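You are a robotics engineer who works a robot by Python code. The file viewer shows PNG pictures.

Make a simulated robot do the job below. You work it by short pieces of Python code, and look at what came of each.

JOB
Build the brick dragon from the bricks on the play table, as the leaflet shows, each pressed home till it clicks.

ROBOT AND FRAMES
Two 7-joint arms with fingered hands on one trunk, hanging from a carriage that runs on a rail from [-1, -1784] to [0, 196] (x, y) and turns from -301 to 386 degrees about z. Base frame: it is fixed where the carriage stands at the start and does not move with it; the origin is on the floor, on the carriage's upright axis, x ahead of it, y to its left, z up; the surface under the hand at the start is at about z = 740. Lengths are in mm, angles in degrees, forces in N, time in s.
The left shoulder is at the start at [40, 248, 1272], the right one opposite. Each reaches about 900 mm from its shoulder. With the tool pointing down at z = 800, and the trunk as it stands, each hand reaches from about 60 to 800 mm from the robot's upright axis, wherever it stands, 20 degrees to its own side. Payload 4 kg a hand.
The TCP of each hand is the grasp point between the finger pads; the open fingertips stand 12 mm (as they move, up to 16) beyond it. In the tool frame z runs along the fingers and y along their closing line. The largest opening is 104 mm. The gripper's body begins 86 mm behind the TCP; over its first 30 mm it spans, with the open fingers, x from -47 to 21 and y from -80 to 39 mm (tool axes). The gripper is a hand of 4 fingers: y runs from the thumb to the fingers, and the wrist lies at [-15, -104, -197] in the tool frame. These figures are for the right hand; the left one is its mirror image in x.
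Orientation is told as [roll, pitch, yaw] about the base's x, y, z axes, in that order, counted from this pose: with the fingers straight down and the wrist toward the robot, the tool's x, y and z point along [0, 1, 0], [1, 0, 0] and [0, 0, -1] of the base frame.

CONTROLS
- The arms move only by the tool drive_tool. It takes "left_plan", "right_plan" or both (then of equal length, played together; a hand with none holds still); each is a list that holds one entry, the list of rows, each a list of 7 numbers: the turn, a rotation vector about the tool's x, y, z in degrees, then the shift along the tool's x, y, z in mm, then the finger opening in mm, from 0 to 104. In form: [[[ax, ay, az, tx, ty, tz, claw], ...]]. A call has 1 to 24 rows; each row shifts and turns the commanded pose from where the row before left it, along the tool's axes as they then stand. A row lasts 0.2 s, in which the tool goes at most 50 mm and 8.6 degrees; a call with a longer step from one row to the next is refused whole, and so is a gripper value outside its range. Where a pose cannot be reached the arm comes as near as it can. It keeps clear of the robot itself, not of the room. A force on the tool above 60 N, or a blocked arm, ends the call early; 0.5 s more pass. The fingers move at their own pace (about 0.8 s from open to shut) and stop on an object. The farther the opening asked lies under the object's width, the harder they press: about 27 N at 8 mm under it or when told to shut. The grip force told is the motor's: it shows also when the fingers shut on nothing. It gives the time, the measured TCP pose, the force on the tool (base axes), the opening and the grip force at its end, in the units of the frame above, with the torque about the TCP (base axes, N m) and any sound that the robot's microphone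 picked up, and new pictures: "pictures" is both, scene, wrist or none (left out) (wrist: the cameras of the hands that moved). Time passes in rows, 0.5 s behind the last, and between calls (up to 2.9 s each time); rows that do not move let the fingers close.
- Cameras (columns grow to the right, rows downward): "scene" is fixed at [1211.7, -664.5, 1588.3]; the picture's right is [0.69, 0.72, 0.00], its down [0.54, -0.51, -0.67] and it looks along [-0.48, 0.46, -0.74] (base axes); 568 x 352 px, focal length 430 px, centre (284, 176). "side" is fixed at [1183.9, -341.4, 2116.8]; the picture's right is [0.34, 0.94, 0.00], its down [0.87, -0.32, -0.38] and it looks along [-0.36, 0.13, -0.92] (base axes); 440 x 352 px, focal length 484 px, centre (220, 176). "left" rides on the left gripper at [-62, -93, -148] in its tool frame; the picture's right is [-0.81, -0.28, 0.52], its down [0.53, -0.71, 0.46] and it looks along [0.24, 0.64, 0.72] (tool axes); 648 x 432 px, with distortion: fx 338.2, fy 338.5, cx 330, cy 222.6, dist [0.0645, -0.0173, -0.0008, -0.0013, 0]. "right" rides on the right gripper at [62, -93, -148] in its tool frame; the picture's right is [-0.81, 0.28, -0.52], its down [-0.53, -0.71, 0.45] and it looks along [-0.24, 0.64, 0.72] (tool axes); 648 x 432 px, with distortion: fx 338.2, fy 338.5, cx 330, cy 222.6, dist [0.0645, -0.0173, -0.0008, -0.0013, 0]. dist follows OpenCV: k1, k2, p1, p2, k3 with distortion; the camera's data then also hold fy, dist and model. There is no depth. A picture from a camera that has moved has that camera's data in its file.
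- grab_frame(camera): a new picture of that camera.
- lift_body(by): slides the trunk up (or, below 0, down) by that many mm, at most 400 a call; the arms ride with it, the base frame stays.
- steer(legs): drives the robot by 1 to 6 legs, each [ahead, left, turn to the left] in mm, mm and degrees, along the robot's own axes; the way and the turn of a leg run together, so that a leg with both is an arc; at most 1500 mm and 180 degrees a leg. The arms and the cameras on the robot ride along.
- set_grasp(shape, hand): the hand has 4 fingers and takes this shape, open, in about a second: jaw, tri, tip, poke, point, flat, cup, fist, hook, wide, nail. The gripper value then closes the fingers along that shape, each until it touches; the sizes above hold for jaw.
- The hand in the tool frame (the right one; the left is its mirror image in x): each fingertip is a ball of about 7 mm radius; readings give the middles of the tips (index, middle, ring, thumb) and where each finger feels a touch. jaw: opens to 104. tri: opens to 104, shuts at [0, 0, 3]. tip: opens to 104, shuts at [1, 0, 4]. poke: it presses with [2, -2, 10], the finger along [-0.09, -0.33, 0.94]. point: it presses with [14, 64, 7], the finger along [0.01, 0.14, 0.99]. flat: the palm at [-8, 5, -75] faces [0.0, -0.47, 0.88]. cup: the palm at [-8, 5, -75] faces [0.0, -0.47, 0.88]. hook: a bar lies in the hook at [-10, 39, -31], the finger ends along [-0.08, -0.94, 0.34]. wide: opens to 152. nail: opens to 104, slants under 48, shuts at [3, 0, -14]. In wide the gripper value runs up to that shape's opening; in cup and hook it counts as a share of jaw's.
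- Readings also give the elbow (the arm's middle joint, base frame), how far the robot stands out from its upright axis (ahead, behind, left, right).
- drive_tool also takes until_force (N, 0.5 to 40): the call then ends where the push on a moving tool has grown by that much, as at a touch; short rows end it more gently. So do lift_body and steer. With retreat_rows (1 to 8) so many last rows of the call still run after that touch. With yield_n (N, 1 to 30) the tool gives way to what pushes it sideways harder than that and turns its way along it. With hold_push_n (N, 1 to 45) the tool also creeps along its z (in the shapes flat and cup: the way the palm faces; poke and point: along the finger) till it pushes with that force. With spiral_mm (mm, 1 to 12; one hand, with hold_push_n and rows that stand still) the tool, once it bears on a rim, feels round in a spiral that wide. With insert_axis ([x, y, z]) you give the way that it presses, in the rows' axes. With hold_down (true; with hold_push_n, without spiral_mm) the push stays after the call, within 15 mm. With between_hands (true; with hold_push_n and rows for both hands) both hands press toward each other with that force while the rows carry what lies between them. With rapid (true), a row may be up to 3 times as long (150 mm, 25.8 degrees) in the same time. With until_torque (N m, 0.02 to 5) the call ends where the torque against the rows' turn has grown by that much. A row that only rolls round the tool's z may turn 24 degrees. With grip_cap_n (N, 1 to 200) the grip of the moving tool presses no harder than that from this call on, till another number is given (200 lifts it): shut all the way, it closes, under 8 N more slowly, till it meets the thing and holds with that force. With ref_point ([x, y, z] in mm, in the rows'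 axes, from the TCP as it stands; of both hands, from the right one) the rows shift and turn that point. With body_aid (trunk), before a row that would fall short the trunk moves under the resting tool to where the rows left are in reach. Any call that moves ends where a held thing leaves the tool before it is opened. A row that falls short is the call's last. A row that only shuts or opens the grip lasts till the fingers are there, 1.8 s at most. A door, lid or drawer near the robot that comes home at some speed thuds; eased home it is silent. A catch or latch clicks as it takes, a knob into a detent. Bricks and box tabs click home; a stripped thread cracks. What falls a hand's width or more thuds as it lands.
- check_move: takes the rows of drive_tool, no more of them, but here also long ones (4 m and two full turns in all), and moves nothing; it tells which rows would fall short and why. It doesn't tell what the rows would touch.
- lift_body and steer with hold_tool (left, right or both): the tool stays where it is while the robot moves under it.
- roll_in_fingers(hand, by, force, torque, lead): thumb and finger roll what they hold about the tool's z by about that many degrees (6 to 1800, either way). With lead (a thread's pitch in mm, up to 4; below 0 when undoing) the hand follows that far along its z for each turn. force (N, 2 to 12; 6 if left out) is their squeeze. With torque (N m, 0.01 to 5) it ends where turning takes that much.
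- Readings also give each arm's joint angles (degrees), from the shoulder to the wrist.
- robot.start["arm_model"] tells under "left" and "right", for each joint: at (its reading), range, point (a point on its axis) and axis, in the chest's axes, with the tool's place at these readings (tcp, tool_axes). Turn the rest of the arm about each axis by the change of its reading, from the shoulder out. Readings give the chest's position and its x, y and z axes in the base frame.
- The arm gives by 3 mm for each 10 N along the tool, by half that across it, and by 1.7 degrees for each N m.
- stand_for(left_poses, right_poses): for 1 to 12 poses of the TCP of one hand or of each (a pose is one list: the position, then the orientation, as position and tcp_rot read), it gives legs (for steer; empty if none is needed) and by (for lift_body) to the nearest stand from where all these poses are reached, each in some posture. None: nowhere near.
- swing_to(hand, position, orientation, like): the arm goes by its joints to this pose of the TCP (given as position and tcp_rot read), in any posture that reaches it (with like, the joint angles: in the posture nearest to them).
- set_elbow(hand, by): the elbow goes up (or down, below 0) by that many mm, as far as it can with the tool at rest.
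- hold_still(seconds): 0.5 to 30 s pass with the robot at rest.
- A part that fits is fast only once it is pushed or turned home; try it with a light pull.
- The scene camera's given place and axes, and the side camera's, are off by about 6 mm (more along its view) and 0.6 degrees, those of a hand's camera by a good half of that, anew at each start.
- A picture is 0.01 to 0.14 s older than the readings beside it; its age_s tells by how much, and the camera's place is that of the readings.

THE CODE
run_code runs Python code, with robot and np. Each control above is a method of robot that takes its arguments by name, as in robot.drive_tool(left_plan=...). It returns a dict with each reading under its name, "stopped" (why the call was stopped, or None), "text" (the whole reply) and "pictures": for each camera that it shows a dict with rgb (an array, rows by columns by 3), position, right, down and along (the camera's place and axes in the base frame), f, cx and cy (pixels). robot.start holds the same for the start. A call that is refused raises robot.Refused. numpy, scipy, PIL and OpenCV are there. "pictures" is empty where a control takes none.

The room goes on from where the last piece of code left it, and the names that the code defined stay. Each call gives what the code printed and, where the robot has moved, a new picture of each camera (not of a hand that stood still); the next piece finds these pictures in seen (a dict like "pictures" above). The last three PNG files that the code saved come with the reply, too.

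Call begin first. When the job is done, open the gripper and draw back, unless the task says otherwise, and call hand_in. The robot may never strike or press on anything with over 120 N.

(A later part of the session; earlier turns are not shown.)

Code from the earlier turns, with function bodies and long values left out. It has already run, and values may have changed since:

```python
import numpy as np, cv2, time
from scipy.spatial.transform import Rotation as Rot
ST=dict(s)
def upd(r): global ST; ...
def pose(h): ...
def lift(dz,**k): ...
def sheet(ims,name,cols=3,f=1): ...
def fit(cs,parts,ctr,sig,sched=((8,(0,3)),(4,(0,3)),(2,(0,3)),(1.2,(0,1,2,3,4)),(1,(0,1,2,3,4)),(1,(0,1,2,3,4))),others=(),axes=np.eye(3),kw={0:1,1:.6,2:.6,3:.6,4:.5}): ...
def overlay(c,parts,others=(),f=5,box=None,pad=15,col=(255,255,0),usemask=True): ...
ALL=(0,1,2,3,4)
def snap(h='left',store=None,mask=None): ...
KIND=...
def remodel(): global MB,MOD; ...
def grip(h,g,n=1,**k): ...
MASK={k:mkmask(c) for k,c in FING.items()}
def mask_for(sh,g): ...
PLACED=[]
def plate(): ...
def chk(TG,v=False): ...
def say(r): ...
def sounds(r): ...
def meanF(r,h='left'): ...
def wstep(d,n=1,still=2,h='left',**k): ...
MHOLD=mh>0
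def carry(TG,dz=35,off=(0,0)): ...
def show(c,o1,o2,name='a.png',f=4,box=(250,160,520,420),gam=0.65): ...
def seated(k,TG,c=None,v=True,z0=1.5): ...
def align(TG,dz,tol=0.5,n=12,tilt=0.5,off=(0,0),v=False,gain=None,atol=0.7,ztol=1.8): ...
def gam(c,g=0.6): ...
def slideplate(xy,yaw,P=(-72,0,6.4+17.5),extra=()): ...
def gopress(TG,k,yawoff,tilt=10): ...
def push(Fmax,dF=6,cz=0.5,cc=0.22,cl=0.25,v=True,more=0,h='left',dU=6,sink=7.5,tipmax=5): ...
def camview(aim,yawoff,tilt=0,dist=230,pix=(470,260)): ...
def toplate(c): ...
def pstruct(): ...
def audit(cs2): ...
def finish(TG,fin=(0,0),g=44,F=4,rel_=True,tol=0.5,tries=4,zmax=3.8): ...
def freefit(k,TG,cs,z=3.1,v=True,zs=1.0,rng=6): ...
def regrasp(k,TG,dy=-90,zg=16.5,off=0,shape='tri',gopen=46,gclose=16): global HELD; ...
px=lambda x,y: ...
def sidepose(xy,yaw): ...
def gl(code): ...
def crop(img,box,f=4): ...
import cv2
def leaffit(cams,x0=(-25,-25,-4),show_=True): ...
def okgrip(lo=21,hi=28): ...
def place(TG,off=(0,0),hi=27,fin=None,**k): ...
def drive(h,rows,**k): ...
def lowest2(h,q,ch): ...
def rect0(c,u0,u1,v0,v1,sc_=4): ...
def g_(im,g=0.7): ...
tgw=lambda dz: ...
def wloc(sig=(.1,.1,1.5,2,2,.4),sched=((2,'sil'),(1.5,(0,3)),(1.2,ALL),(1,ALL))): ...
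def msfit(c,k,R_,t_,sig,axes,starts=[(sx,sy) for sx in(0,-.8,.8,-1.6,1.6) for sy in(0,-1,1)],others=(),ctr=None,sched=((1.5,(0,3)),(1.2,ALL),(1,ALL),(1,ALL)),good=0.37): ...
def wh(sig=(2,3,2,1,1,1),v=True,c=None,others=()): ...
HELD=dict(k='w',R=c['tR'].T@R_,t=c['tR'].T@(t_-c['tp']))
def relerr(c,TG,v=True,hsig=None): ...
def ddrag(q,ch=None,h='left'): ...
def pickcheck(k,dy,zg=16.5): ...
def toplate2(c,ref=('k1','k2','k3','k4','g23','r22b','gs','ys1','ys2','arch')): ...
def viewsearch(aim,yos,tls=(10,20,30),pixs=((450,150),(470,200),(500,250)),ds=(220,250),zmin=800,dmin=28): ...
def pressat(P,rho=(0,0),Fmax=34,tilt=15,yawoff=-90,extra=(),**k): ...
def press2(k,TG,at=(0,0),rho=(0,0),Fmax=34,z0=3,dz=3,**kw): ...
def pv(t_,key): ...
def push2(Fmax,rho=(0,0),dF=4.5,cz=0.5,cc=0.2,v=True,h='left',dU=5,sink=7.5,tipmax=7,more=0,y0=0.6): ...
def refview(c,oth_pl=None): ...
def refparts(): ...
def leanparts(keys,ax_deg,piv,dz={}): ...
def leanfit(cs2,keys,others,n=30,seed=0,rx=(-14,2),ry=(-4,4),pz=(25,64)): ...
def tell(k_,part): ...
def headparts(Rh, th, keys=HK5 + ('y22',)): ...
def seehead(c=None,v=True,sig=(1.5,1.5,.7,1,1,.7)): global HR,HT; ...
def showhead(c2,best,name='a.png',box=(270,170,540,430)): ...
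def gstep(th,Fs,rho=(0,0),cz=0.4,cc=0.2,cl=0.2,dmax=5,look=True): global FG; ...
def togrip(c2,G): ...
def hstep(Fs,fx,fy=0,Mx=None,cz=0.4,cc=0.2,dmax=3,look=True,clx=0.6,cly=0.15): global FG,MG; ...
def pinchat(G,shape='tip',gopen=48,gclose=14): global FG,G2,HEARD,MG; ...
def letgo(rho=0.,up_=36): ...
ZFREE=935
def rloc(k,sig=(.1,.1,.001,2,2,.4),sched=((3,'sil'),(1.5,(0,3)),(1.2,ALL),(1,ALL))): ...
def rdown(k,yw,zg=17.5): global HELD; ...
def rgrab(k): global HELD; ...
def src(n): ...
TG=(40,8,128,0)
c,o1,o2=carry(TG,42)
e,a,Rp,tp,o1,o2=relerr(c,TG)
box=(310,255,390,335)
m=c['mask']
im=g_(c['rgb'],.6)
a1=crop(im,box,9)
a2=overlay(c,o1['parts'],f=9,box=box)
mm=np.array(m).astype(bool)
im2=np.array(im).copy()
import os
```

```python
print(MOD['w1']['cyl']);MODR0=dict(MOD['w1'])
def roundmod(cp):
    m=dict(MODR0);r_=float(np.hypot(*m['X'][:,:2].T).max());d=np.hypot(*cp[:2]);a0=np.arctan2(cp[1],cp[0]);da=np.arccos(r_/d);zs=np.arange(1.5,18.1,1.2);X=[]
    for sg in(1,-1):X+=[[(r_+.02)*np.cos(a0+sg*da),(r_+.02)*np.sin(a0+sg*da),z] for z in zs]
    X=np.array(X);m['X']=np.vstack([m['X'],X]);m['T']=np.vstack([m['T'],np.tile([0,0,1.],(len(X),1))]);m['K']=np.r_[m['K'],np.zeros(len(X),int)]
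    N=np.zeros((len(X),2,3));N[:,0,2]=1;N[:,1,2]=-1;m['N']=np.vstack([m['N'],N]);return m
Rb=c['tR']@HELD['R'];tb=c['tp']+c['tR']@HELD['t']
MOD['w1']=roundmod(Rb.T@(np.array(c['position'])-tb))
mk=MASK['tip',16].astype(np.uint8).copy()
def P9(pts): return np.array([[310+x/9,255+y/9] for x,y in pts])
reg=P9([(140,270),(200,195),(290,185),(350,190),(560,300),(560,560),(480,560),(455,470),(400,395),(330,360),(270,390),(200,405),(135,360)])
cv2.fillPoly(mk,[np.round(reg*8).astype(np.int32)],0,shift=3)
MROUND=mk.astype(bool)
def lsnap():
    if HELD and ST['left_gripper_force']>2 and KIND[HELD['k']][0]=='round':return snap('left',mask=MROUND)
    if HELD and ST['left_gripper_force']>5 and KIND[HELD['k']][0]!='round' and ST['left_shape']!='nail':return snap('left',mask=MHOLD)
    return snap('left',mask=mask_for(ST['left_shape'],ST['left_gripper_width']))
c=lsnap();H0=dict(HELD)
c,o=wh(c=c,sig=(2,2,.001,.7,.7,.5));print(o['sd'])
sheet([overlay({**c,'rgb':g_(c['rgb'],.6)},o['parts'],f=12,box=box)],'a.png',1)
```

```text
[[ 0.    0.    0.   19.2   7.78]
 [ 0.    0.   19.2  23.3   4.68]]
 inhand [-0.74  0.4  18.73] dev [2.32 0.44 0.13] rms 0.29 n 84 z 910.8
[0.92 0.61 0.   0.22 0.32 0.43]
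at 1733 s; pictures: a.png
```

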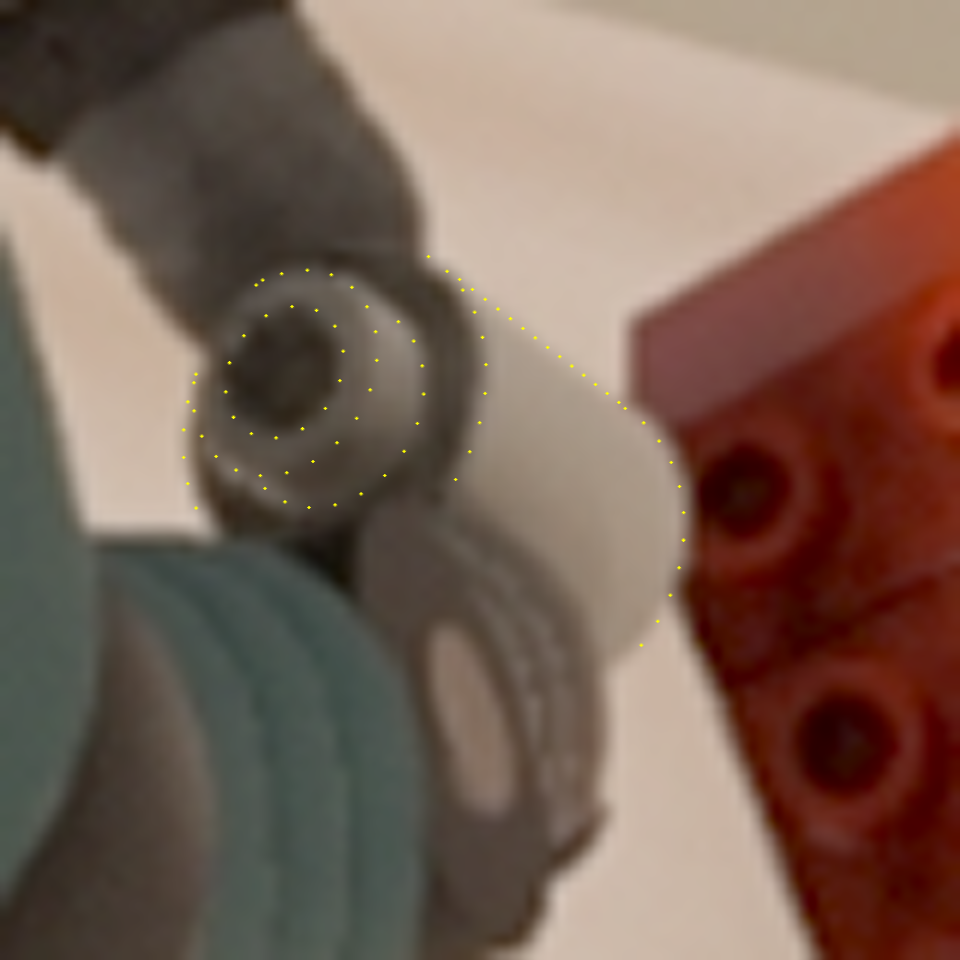

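```python
HELD['R']=Rot.from_matrix([HELD['R'],H0['R']]).mean().as_matrix();HELD['t']=(HELD['t']+H0['t'])/2;HELD['R0']=HELD['R'].copy();HELD['t0']=HELD['t'].copy();HELD['sig']=(.5,.5,.001,.7,.7,.2)
c,e,a,o1,o2=align(TG,27,tol=1,n=3)
r=upd(robot.lift_body(by=-float(e[2]-9),until_force=2));assert not r['stopped']
c,e,a,o1,o2=align(TG,9,tol=.4,n=6)
def hornerr(c,o1,o2,z=None):
    _,Rp,tp=o2['parts'][0];pp=[(MOD[k],Rp@R_,tp+Rp@t_) for k,R_,t_ in PLACED if k in('r22a','rs','r24')]
    oth=list(o1['parts'])+[(MOD[k],Rp@R_,tp+Rp@t_) for k,R_,t_ in PLACED if k[0]=='w' and k!='w']
    o=fit([c],pp,tp+Rp@[*TG[:3]],(.3,.3,.5,1,1,.3),sched=((1.5,(0,3)),(1.2,ALL),(1,ALL),(1,ALL)),others=oth)
    st=o['dR']@(tp+Rp@[*TG[:3]])+o['dt'];tb=o1['parts'][0][2];e=Rp.T@(tb-st);v=Rp.T@(tb-np.array(c['position']));v/=v[2]
    print('  vs head',e,'head shift',Rp.T@(st-tp)-TG[:3],'rms',round(o['rms'],2),'view',v, '' if z is None else e+v*(z-e[2]));return e,v,o
e2,v,o3=hornerr(c,o1,o2)
sheet([overlay({**c,'rgb':g_(c['rgb'],.6)},list(o1['parts'])+list(o3['parts']),f=8,box=(300,240,430,360))],'a.png',1)
```

```text
err [-1.48 -0.49 41.97] ang [0.14 0.43 0.  ] rms 0.33 0.43
  err [-1.42 -0.23 26.97] ang [0.16 0.45 0.  ] rms 0.33 0.42
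  err [-0.48 -0.37 26.97] ang [0.1  0.42 0.  ] rms 0.33 0.43
  err [-0.81 -0.18  8.09] ang [0.21 0.29 0.  ] rms 0.36 0.42
  err [ 0.34 -0.5   9.29] ang [0.21 0.27 0.  ] rms 0.37 0.43
  err [-0.57  1.    9.08] ang [0.24 0.26 0.  ] rms 0.36 0.42
  err [-0.7   0.7   9.18] ang [0.26 0.29 0.  ] rms 0.38 0.42
  err [0.16 0.36 8.21] ang [0.24 0.3  0.  ] rms 0.37 0.42
  vs head [-0.03  0.32  8.42] head shift [ 0.19  0.04 -0.21] rms 0.36 view [-0.56 -0.35  1.  ]
at 1739 s; pictures: scene, right, left, side, a.png
```

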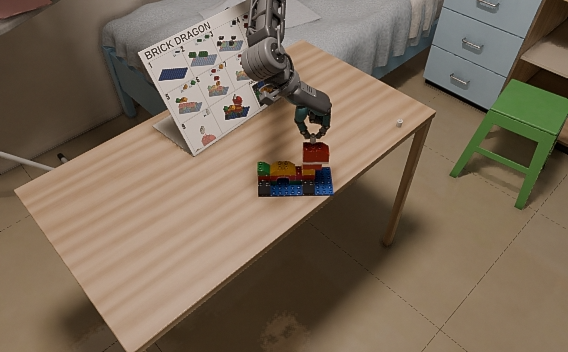

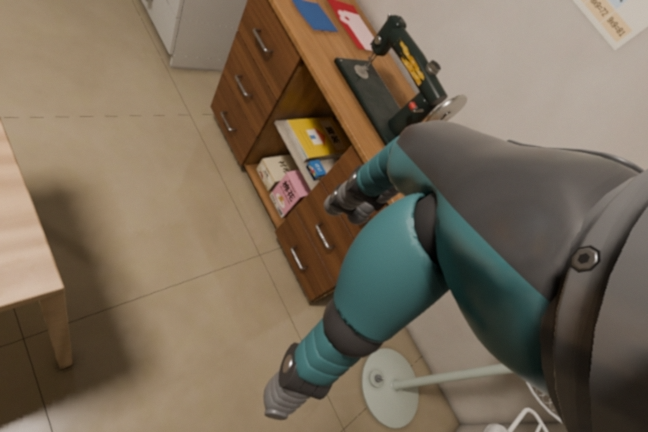

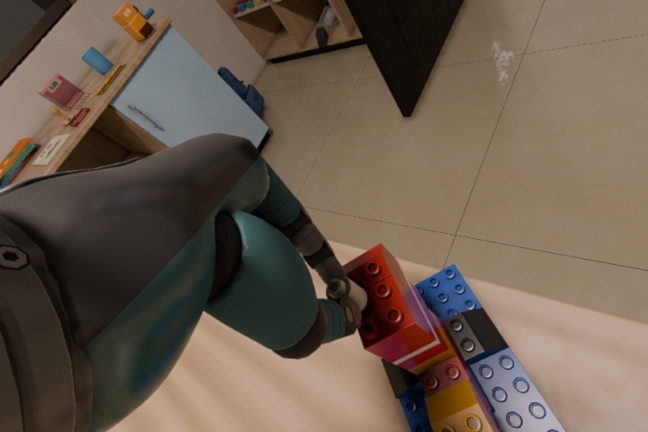

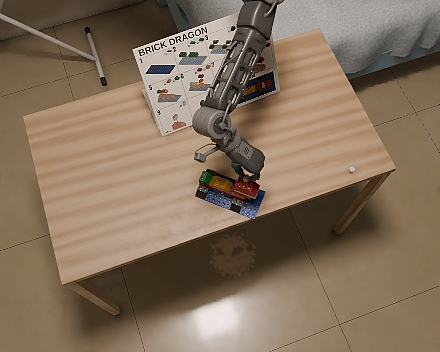

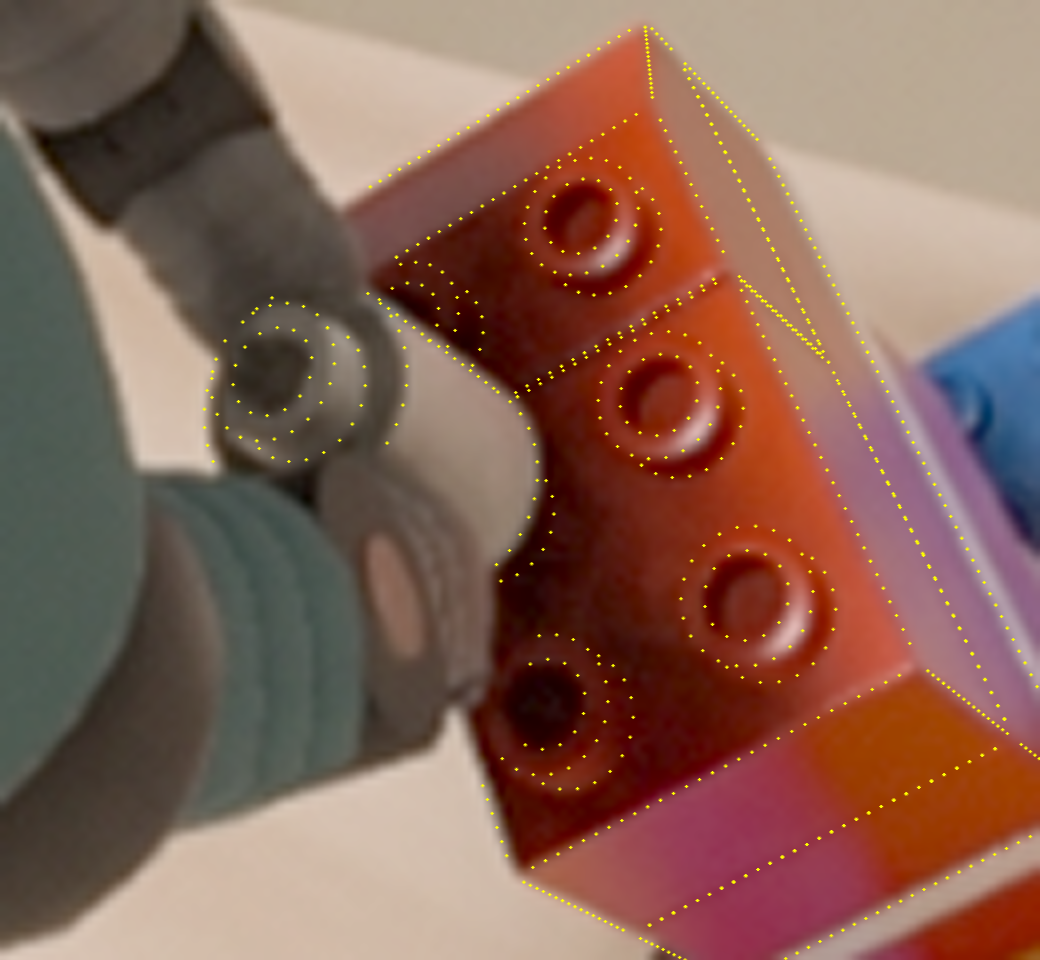

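```python
r=upd(robot.lift_body(by=-10.,until_force=2.5));say(r)
c,e,a,o1,o2=chk(TG);e2,v,o3=hornerr(c,o1,o2)
r=wstep((0,0,0));FG=meanF(r);HEARD=[];MG=np.zeros(3);print(FG,plate()[0].T@-FG)
sheet([overlay({**c,'rgb':g_(c['rgb'],.6)},list(o1['parts'])+list(o3['parts']),f=8,box=(300,240,430,360))],'a.png',1)
```

```text
[1739.8] z=889.7 F=[-0.9, 0.4, 2.4] M=[0.0, 0.02, -0.03] w=13.6 gf=15.1 touch=[[-0.9, 7.7, 3.4], None, None, [-0.3, -8.3, 3.3]] ['stopped: the force on the tool changed by as much as was asked; the commanded pose is now the measured one']
  now [ 0.35 -0.87  2.69] ang [0.42 0.32 0.  ] inhand [-0.7   0.14 18.76] plate [ 705.92 -139.8   740.77] 47.51 F [-0.9, 0.4, 2.4] rms 0.41 0.42
  vs head [ 0.17 -0.91  2.89] head shift [ 0.18  0.04 -0.19] rms 0.35 view [-0.56 -0.35  1.  ] 
[-0.1   0.25  1.14] [-0.12 -0.24 -1.14]
at 1741 s; pictures: scene, right, left, side, a.png
```

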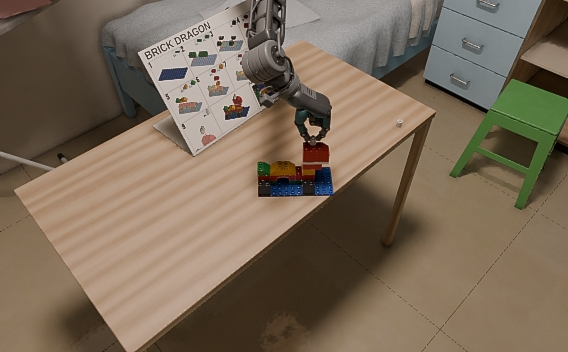

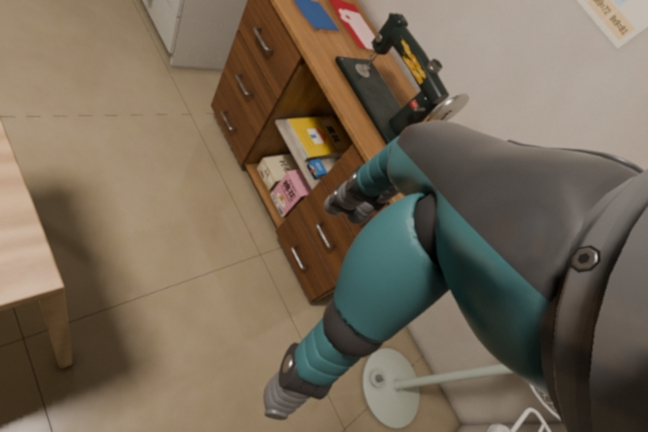

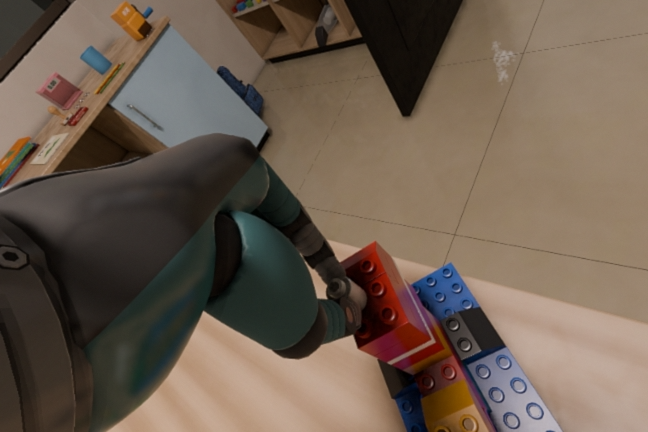

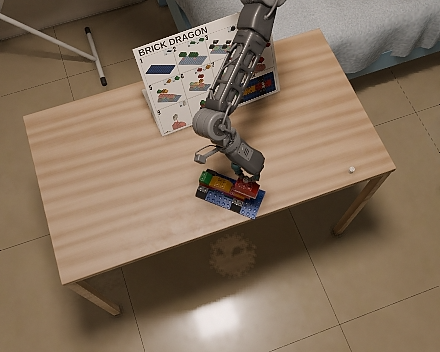

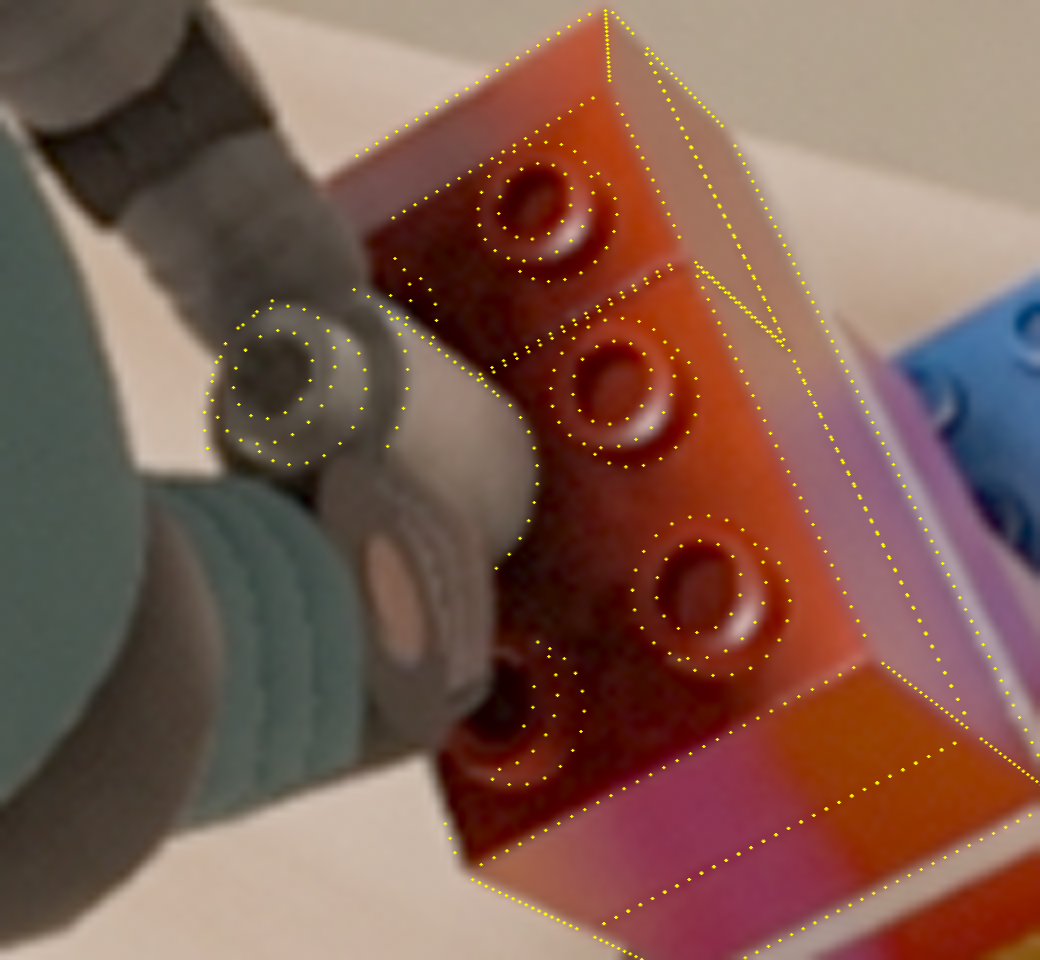

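```python
def hpush(Fs):
    for F_ in Fs:
        hstep(F_,0,0,look=False,dmax=2.5)
        c=lsnap();e,a,Rp,tp,o1,o2=relerr(c,TG,v=False);e2,v,o3=hornerr(c,o1,o2);print('     ang',a,'inhand',HELD['t'])
        if HEARD:break
    return c,o1,o3
c,o1,o3=hpush([3,4,5,6])
print(HEARD)
sheet([overlay({**c,'rgb':g_(c['rgb'],.6)},list(o1['parts'])+list(o3['parts']),f=8,box=(300,240,430,360))],'a.png',1)
```

```text
turn  0.0 on work [-0.8  0.4  1.9] M [-0.01  0.    0.01] w 13.6 gf 15.5 [] 
  vs head [-0.18 -1.07  2.78] head shift [ 0.18  0.05 -0.2 ] rms 0.34 view [-0.56 -0.35  1.  ] 
     ang [0.46 0.3  0.  ] inhand [-0.69  0.16 18.75]
  turn  0.0 on work [-0.2 -0.3  2.4] M [ 0.04 -0.02 -0.02] w 13.5 gf 15.4 [] 
  vs head [-0.41 -1.72  2.4 ] head shift [ 0.19  0.04 -0.19] rms 0.34 view [-0.56 -0.35  1.  ] 
     ang [0.47 0.41 0.  ] inhand [-0.73  0.18 18.75]
  turn  0.0 on work [ 0.8 -0.3  5. ] M [ 0.06  0.   -0.01] w 13.5 gf 14.9 [] 
  vs head [-0.16 -1.47  2.42] head shift [ 0.2   0.05 -0.23] rms 0.35 view [-0.56 -0.35  1.  ] 
     ang [0.51 0.37 0.  ] inhand [-0.73  0.35 18.74]
  turn  0.0 on work [-0.  -0.2  6.1] M [ 0.01 -0.01  0.  ] w 13.6 gf 14.8 [] 
  vs head [ 0.04 -1.21  2.29] head shift [ 0.19  0.05 -0.21] rms 0.32 view [-0.56 -0.35  1.  ] 
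     ang [0.43 0.29 0.  ] inhand [-0.73  0.59 18.73]
[]
at 1744 s; pictures: scene, side, a.png
```

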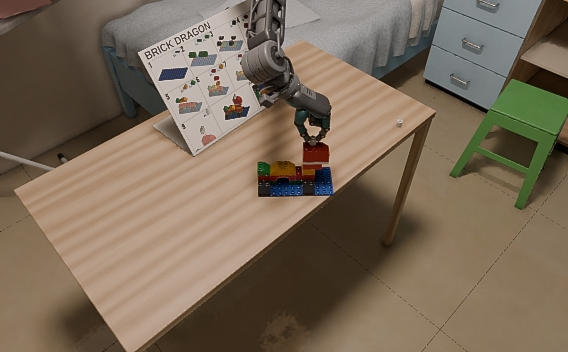

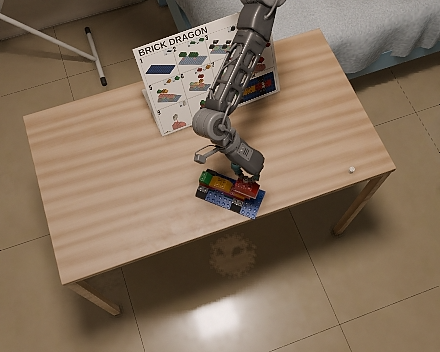

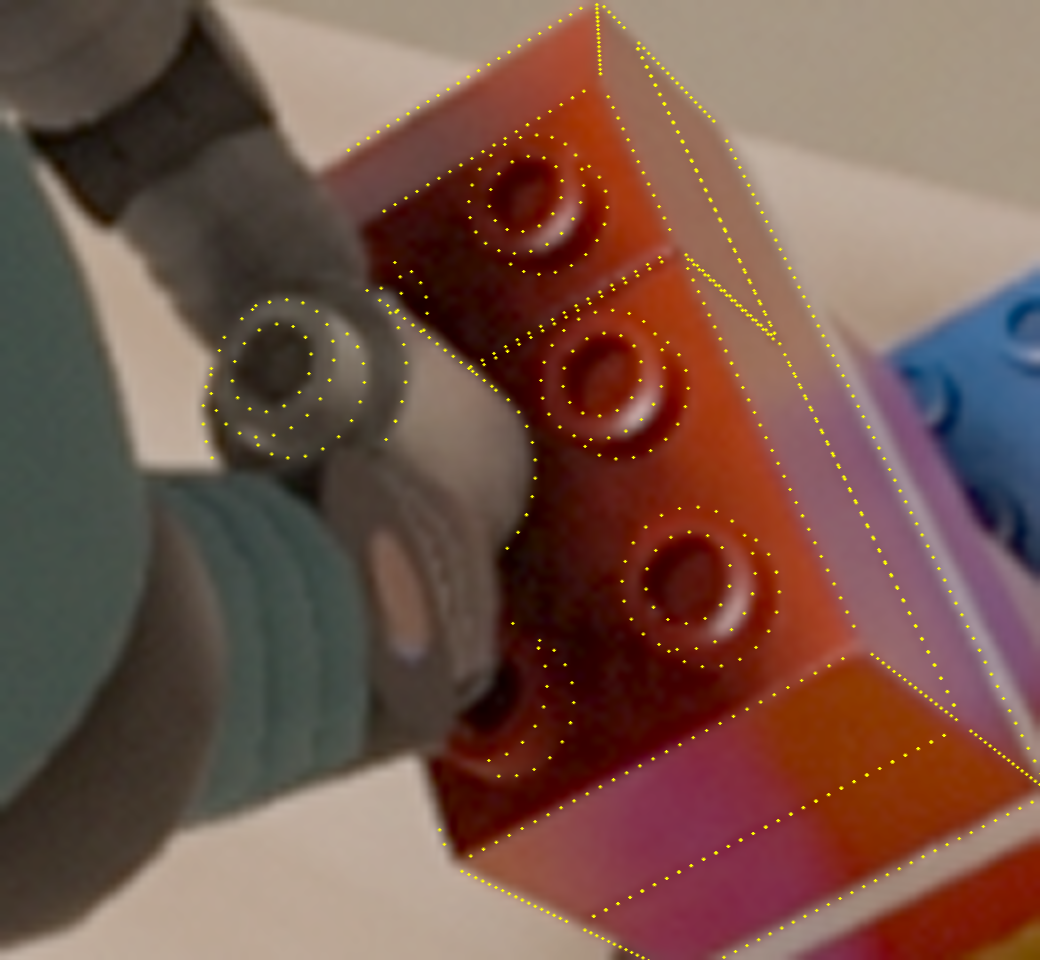

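```python
def look_():
    global c,o1,o2,o3
    c=lsnap();e,a,Rp,tp,o1,o2=relerr(c,TG,v=False);e2,v,o3=hornerr(c,o1,o2);print('     inhand',HELD['t'],'tcp',Rp.T@(c['tp']-tp)-TG[:3],'z',pose('left')[0][2]);return e2
hstep(3.5,0,0,look=False,dmax=3);hstep(2,0,0,look=False,dmax=3);look_()
Rp,tp=plate()
for i in range(5):
    r=wstep(Rp@[0.1,0.45,-0.25*(2-FG[2])]);FG=meanF(r);HEARD+=sounds(r);W=Rp.T@-FG;print('on work',W.round(1),HEARD);e2=look_()
    if W[1]>0.9 or e2[1]>0.1 or HEARD:break
```

```text
turn  0.0 on work [ 0.3 -1.   4.8] M [ 0.01 -0.    0.01] w 13.5 gf 14.9 [] 
  turn  0.0 on work [ 0.1 -0.5  3.3] M [-0.01  0.01 -0.04] w 13.5 gf 15.3 [] 
  vs head [-0.05 -1.24  2.55] head shift [ 0.19  0.04 -0.19] rms 0.35 view [-0.56 -0.35  1.  ] 
     inhand [-0.81  0.39 18.74] tcp [-0.69 -0.29 21.09] z 890.4
on work [-0.7  0.6 -2.7] []
  vs head [ 0.15 -1.    2.68] head shift [ 0.2   0.04 -0.22] rms 0.35 view [-0.56 -0.35  1.  ] 
     inhand [-0.98  0.57 18.75] tcp [-0.64  0.11 21.18] z 890.9
on work [ 0.2 -0.  -1.1] []
  vs head [0.8  0.57 2.53] head shift [ 0.19  0.04 -0.19] rms 0.34 view [-0.56 -0.35  1.  ] 
     inhand [-0.71  0.52 18.74] tcp [ 0.05  1.4  21.06] z 890.6
at 1746 s; pictures: scene, side
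```

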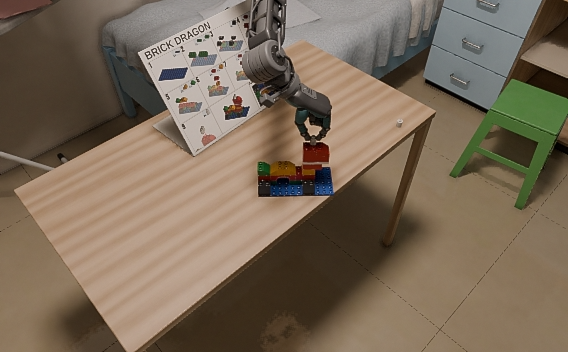

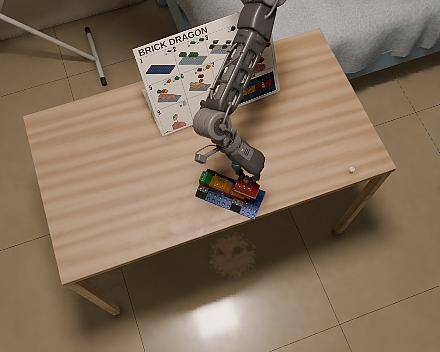

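```python
for i in range(3):
    r=upd(robot.lift_body(by=-0.7 if i else -1.0,until_force=4));HEARD+=sounds(r)
    r=wstep((0,0,0));FG=meanF(r);HEARD+=sounds(r);print('on work',(Rp.T@-FG).round(1),HEARD);e2=look_()
    if HEARD or FG[2]>4.5:break
sheet([overlay({**c,'rgb':g_(c['rgb'],.6)},list(o1['parts'])+list(o3['parts']),f=8,box=(300,240,430,360))],'a.png',1)
```

```text
on work [ 0.  -0.1 -1.3] []
  vs head [0.9  0.55 1.92] head shift [ 0.19  0.04 -0.2 ] rms 0.35 view [-0.56 -0.35  1.  ] 
     inhand [-0.58  0.63 18.73] tcp [ 0.03  1.27 20.43] z 889.6
on work [ 0.4 -0.4 -2.5] []
  vs head [0.89 0.47 1.67] head shift [ 0.19  0.04 -0.19] rms 0.35 view [-0.56 -0.36  1.  ] 
     inhand [-0.34  0.59 18.73] tcp [ 0.06  0.95 20.19] z 889.3
on work [ 1.3 -0.8 -3.9] []
  vs head [0.95 0.05 1.11] head shift [ 0.2   0.04 -0.23] rms 0.36 view [-0.56 -0.35  1.  ] 
     inhand [-0.43  0.62 18.72] tcp [ 0.11  0.62 19.58] z 887.8
at 1750 s; pictures: scene, side, a.png
```

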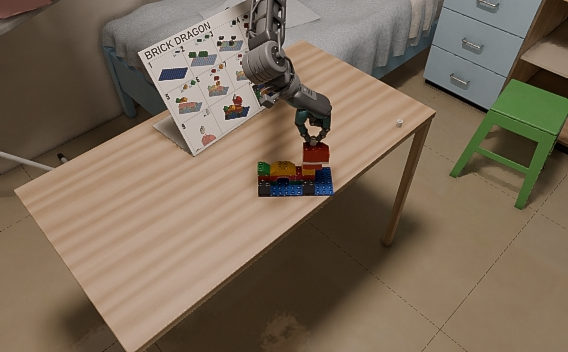

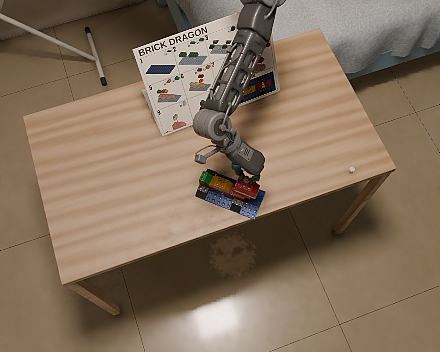

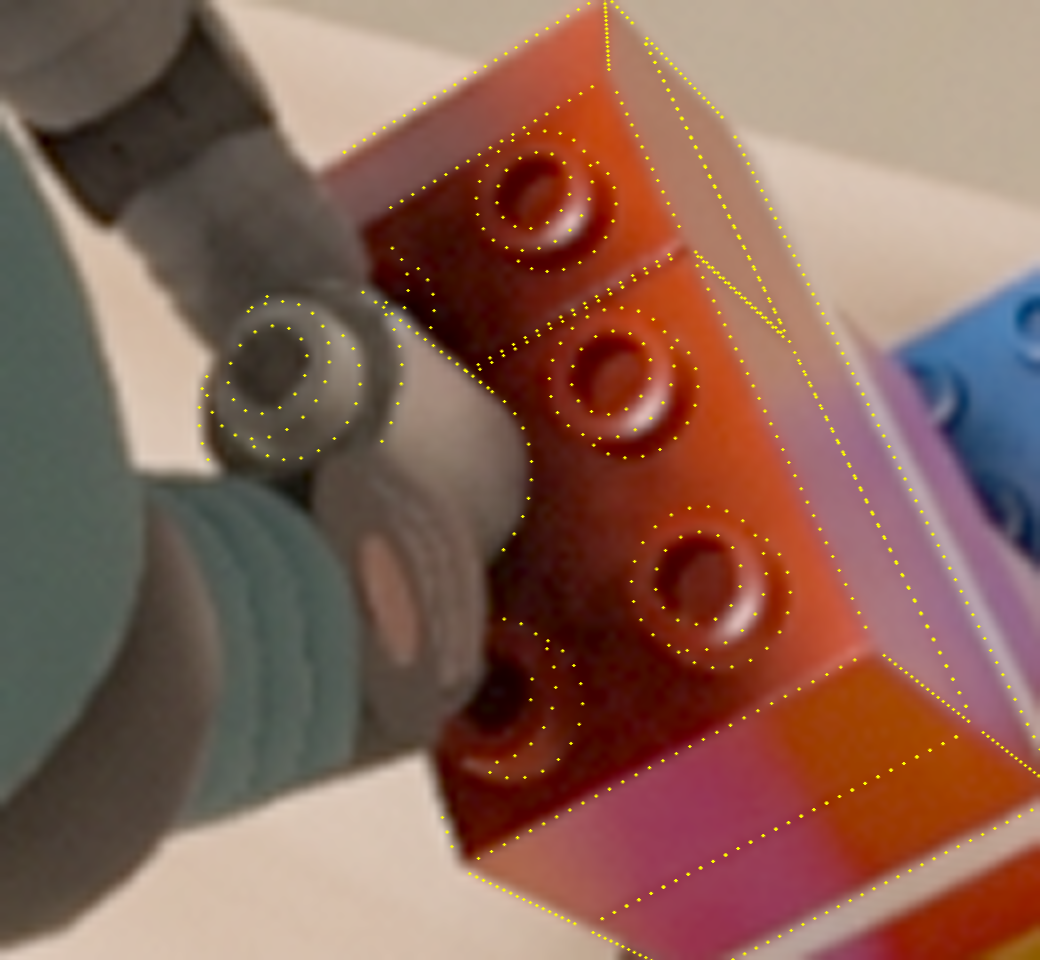

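```python
for F_ in (4.5,5.5,6.5,7.5,8,8):
    hstep(F_,0,0,look=False,dmax=2.2,cly=0.3);e2=look_()
    if HEARD:break
print(HEARD)
sheet([overlay({**c,'rgb':g_(c['rgb'],.6)},list(o1['parts'])+list(o3['parts']),f=8,box=(300,240,430,360))],'a.png',1)
```

```text
turn  0.0 on work [ 0.2 -0.6  3.5] M [0.01 0.01 0.05] w 13.8 gf 14.8 [] 
  vs head [0.96 0.05 1.11] head shift [ 0.19  0.03 -0.2 ] rms 0.36 view [-0.56 -0.35  1.  ] 
     inhand [-0.44  0.63 18.72] tcp [ 0.09  0.62 19.6 ] z 887.8
  turn  0.0 on work [-0.1 -0.5  4.4] M [-0.03  0.    0.01] w 13.8 gf 15.2 [] 
  vs head [0.66 0.14 0.85] head shift [ 0.19  0.02 -0.2 ] rms 0.36 view [-0.56 -0.35  1.  ] 
     inhand [-0.46  0.59 18.72] tcp [-0.18  0.72 19.35] z 887.6
  turn  0.0 on work [-0.3 -0.1  3.7] M [-0.03 -0.01 -0.02] w 13.8 gf 15.1 [] 
  vs head [0.83 0.54 0.57] head shift [ 0.2   0.04 -0.21] rms 0.36 view [-0.57 -0.35  1.  ] 
     inhand [-0.57  0.84 18.72] tcp [-0.28  1.26 19.05] z 887.6
  turn  0.0 on work [-1.5  0.   3.7] M [ 0.01 -0.06 -0.01] w 13.8 gf 14.7 [] 
  vs head [ 0.73  0.73 -0.48] head shift [ 0.19  0.04 -0.2 ] rms 0.35 view [-0.57 -0.35  1.  ] 
     inhand [-0.82  1.01 18.69] tcp [-0.58  1.69 17.98] z 886.8
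  turn  0.0 on work [-0.2 -0.1  3.6] M [-0.01 -0.01 -0.01] w 13.8 gf 15.0 ['heard: click'] 
  vs head [ 1.1   0.74 -1.6 ] head shift [ 0.2   0.05 -0.21] rms 0.36 view [-0.57 -0.35  1.  ] 
     inhand [-0.77  0.99 18.7 ] tcp [-0.14  1.68 16.85] z 885.3
['heard: click']
at 1754 s; pictures: scene, side, a.png
```

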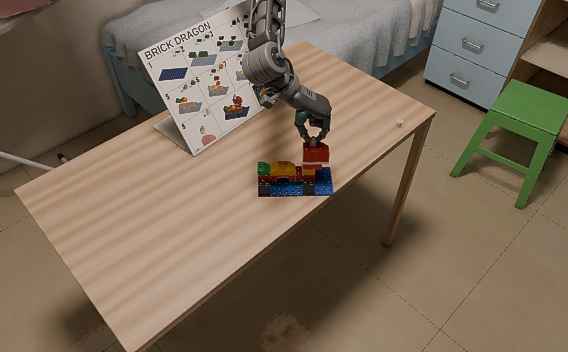

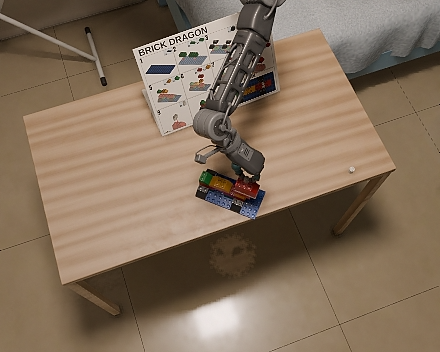

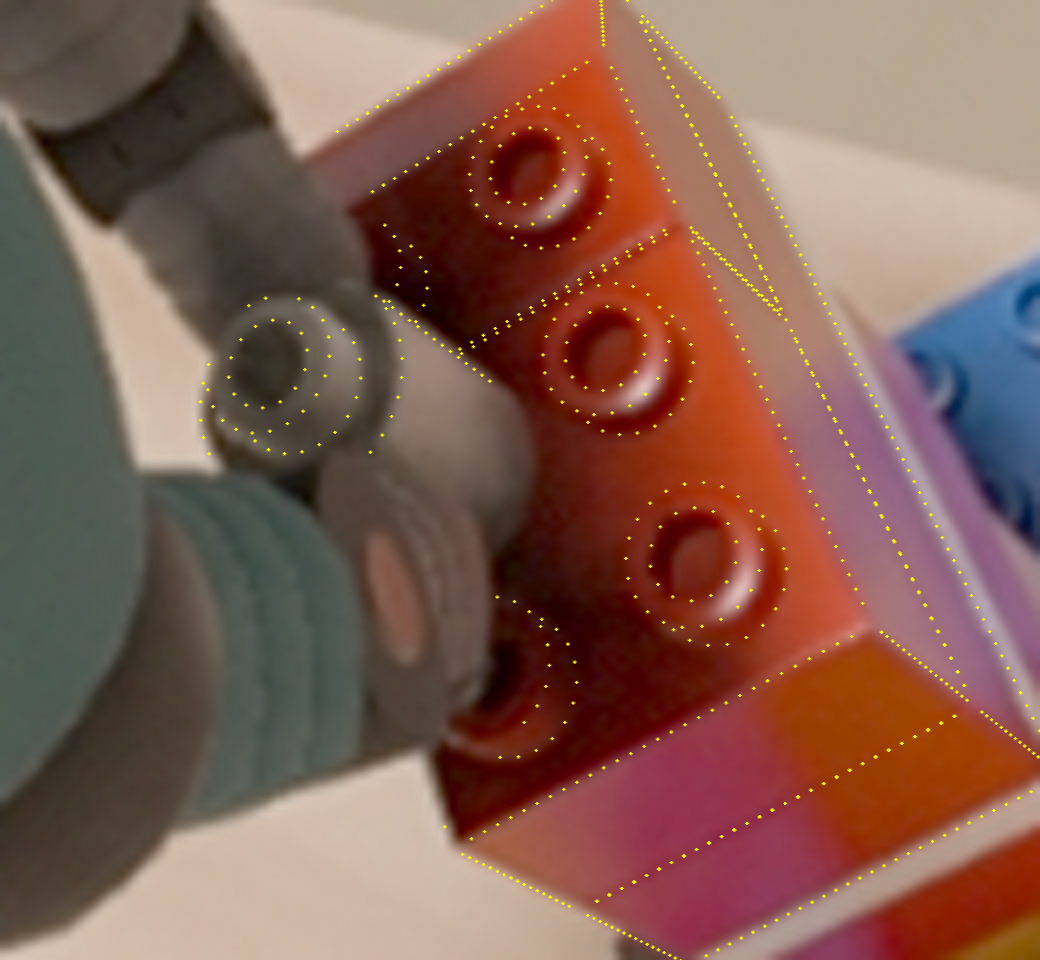

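```python
for F_ in (6,6):
    hstep(F_,0,0,look=False,dmax=2.5,cly=0.3);e2=look_()
for i in range(5):
    hstep(max(FG[2]-2.5,0.5),0,0,look=False,dmax=2.5,cly=0.3)
    if FG[2]<2.2:break
for g_w in(18,30):r=grip('left',g_w,1);HEARD.extend(sounds(r));say(r)
HELD={};r=lift(36);HEARD.extend(sounds(r));print(HEARD)
MOD['w1']=MODR0
c,e,a,o1,o2=seated('w1',TG)
PLACED.append(('w1',np.eye(3),np.array(TG[:3],float)))
show(c,o1,o2)
```

```text
turn  0.0 on work [-1.2  1.1  3.5] M [-0.01 -0.01 -0.03] w 13.8 gf 14.8 [] 
  vs head [ 0.89  0.74 -1.59] head shift [ 0.18  0.07 -0.21] rms 0.35 view [-0.57 -0.35  1.  ] 
     inhand [-0.96  0.8  18.72] tcp [-0.19  1.9  16.88] z 885.4
  turn  0.0 on work [0.4 0.7 5.6] M [ 0.01  0.01 -0.01] w 14.1 gf 14.9 [] 
  vs head [ 1.16  0.82 -1.81] head shift [ 0.22  0.07 -0.24] rms 0.37 view [-0.57 -0.35  1.  ] 
     inhand [-0.86  0.96 18.71] tcp [-0.03  1.9  16.63] z 885.1
  turn  0.0 on work [0.1 0.  5.8] M [-0.03  0.02  0.01] w 14.1 gf 14.6 [] 
  turn  0.0 on work [ 0.5 -0.3  4.7] M [-0.01  0.01 -0.02] w 13.6 gf 14.9 [] 
  turn  0.0 on work [ 0.4 -0.8  3.4] M [ 0.01 -0.01 -0.01] w 13.6 gf 14.1 [] 
  turn  0.0 on work [-0.1 -0.   0.2] M [ 0.04 -0.   -0.02] w 13.6 gf 14.2 [] 
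  [1758.8] z=885.7 F=[0.2, -0.3, 0.1] M=[-0.01, -0.02, -0.01] w=18.4 gf=0.0 touch=[None, None, None, [-1.6, -8.9, 2.6]] []
  [1759.7] z=885.6 F=[0.1, 0.4, -0.4] M=[0.0, -0.01, 0.01] w=33.1 gf=0.0 touch=None []
['heard: click']
  seated w1 [-0.    0.    0.44] ang [-0.14 -0.21  0.  ] n 95 rms 0.39 0.43 plate [ 705.16 -140.55  741.46] 47.57
at 1761 s; pictures: scene, right, left, side, a.png
```

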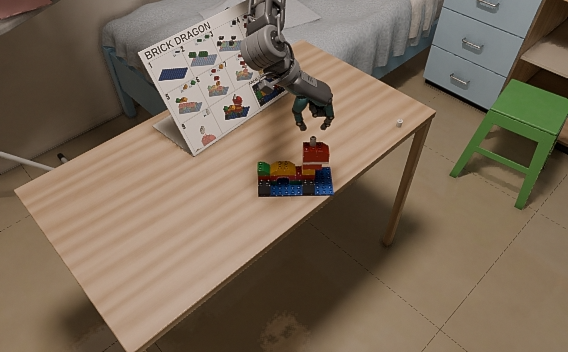

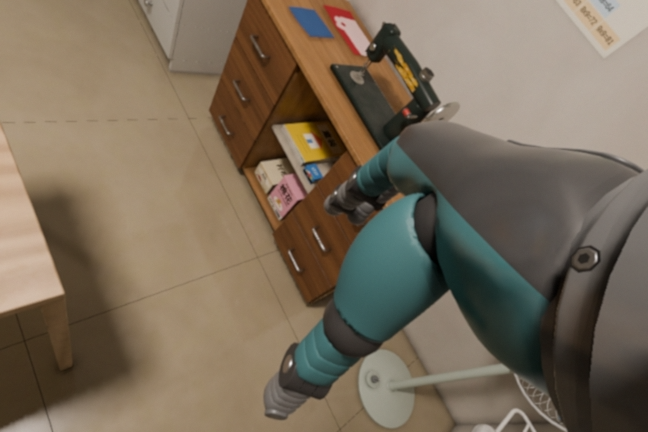

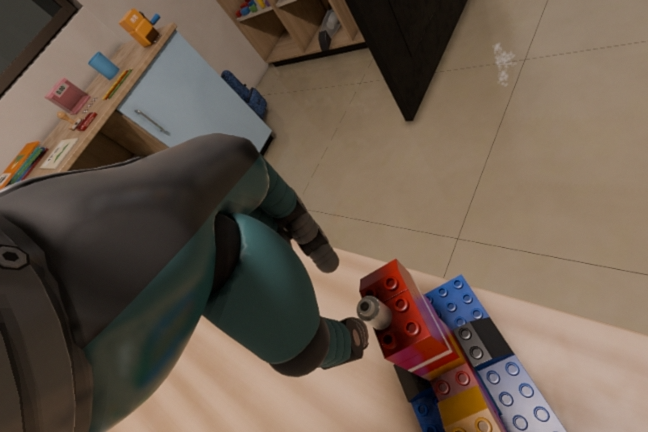

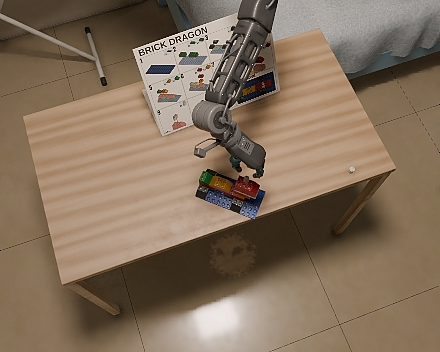

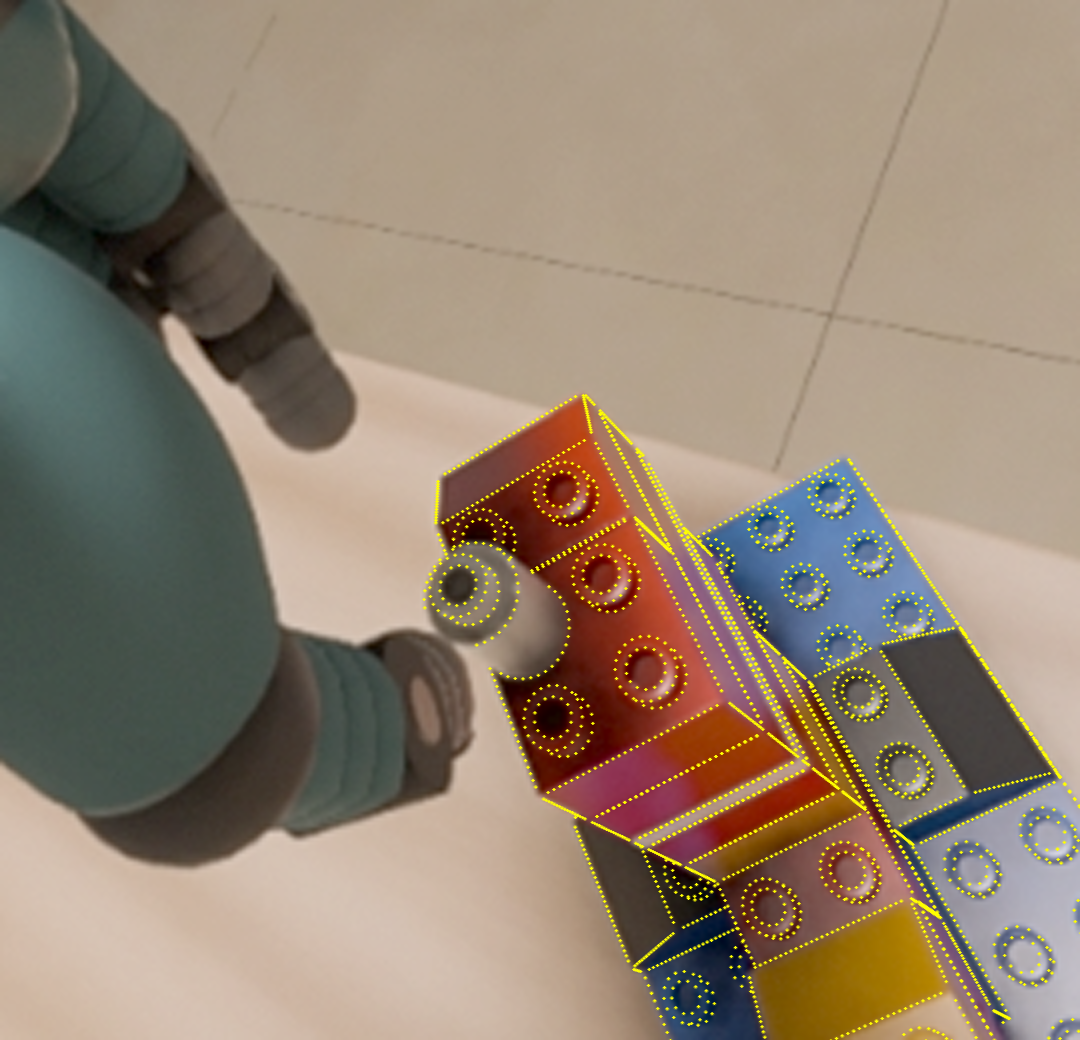

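```python
print(ST['left_fingertips'],ZFREE);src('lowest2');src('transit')
r=lift(30)
c,R_,t_=rdown('w2',20)
```

```text
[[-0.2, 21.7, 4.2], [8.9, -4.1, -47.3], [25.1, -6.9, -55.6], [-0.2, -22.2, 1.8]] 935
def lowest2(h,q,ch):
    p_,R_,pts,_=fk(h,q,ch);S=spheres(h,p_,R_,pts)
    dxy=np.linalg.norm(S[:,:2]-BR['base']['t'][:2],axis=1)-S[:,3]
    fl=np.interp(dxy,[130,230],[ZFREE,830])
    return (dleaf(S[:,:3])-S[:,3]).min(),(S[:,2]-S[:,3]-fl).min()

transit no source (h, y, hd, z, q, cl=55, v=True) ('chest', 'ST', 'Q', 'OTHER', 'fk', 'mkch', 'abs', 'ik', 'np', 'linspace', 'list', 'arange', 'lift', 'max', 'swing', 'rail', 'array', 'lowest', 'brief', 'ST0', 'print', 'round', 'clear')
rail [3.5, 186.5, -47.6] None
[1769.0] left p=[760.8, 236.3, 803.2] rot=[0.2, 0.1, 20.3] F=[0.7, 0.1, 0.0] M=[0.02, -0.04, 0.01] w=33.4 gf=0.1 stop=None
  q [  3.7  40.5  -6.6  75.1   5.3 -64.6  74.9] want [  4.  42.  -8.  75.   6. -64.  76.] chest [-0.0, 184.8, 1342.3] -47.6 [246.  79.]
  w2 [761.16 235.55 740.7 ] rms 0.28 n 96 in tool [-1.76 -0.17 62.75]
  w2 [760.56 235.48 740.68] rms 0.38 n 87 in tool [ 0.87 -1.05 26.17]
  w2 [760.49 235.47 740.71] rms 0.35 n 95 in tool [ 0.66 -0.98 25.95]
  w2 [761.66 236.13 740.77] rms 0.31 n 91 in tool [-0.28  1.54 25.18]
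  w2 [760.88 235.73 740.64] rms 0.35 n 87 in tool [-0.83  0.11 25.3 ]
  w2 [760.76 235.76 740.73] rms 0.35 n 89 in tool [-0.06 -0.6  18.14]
at 1775 s; pictures: scene, right, left, side, a.png
```

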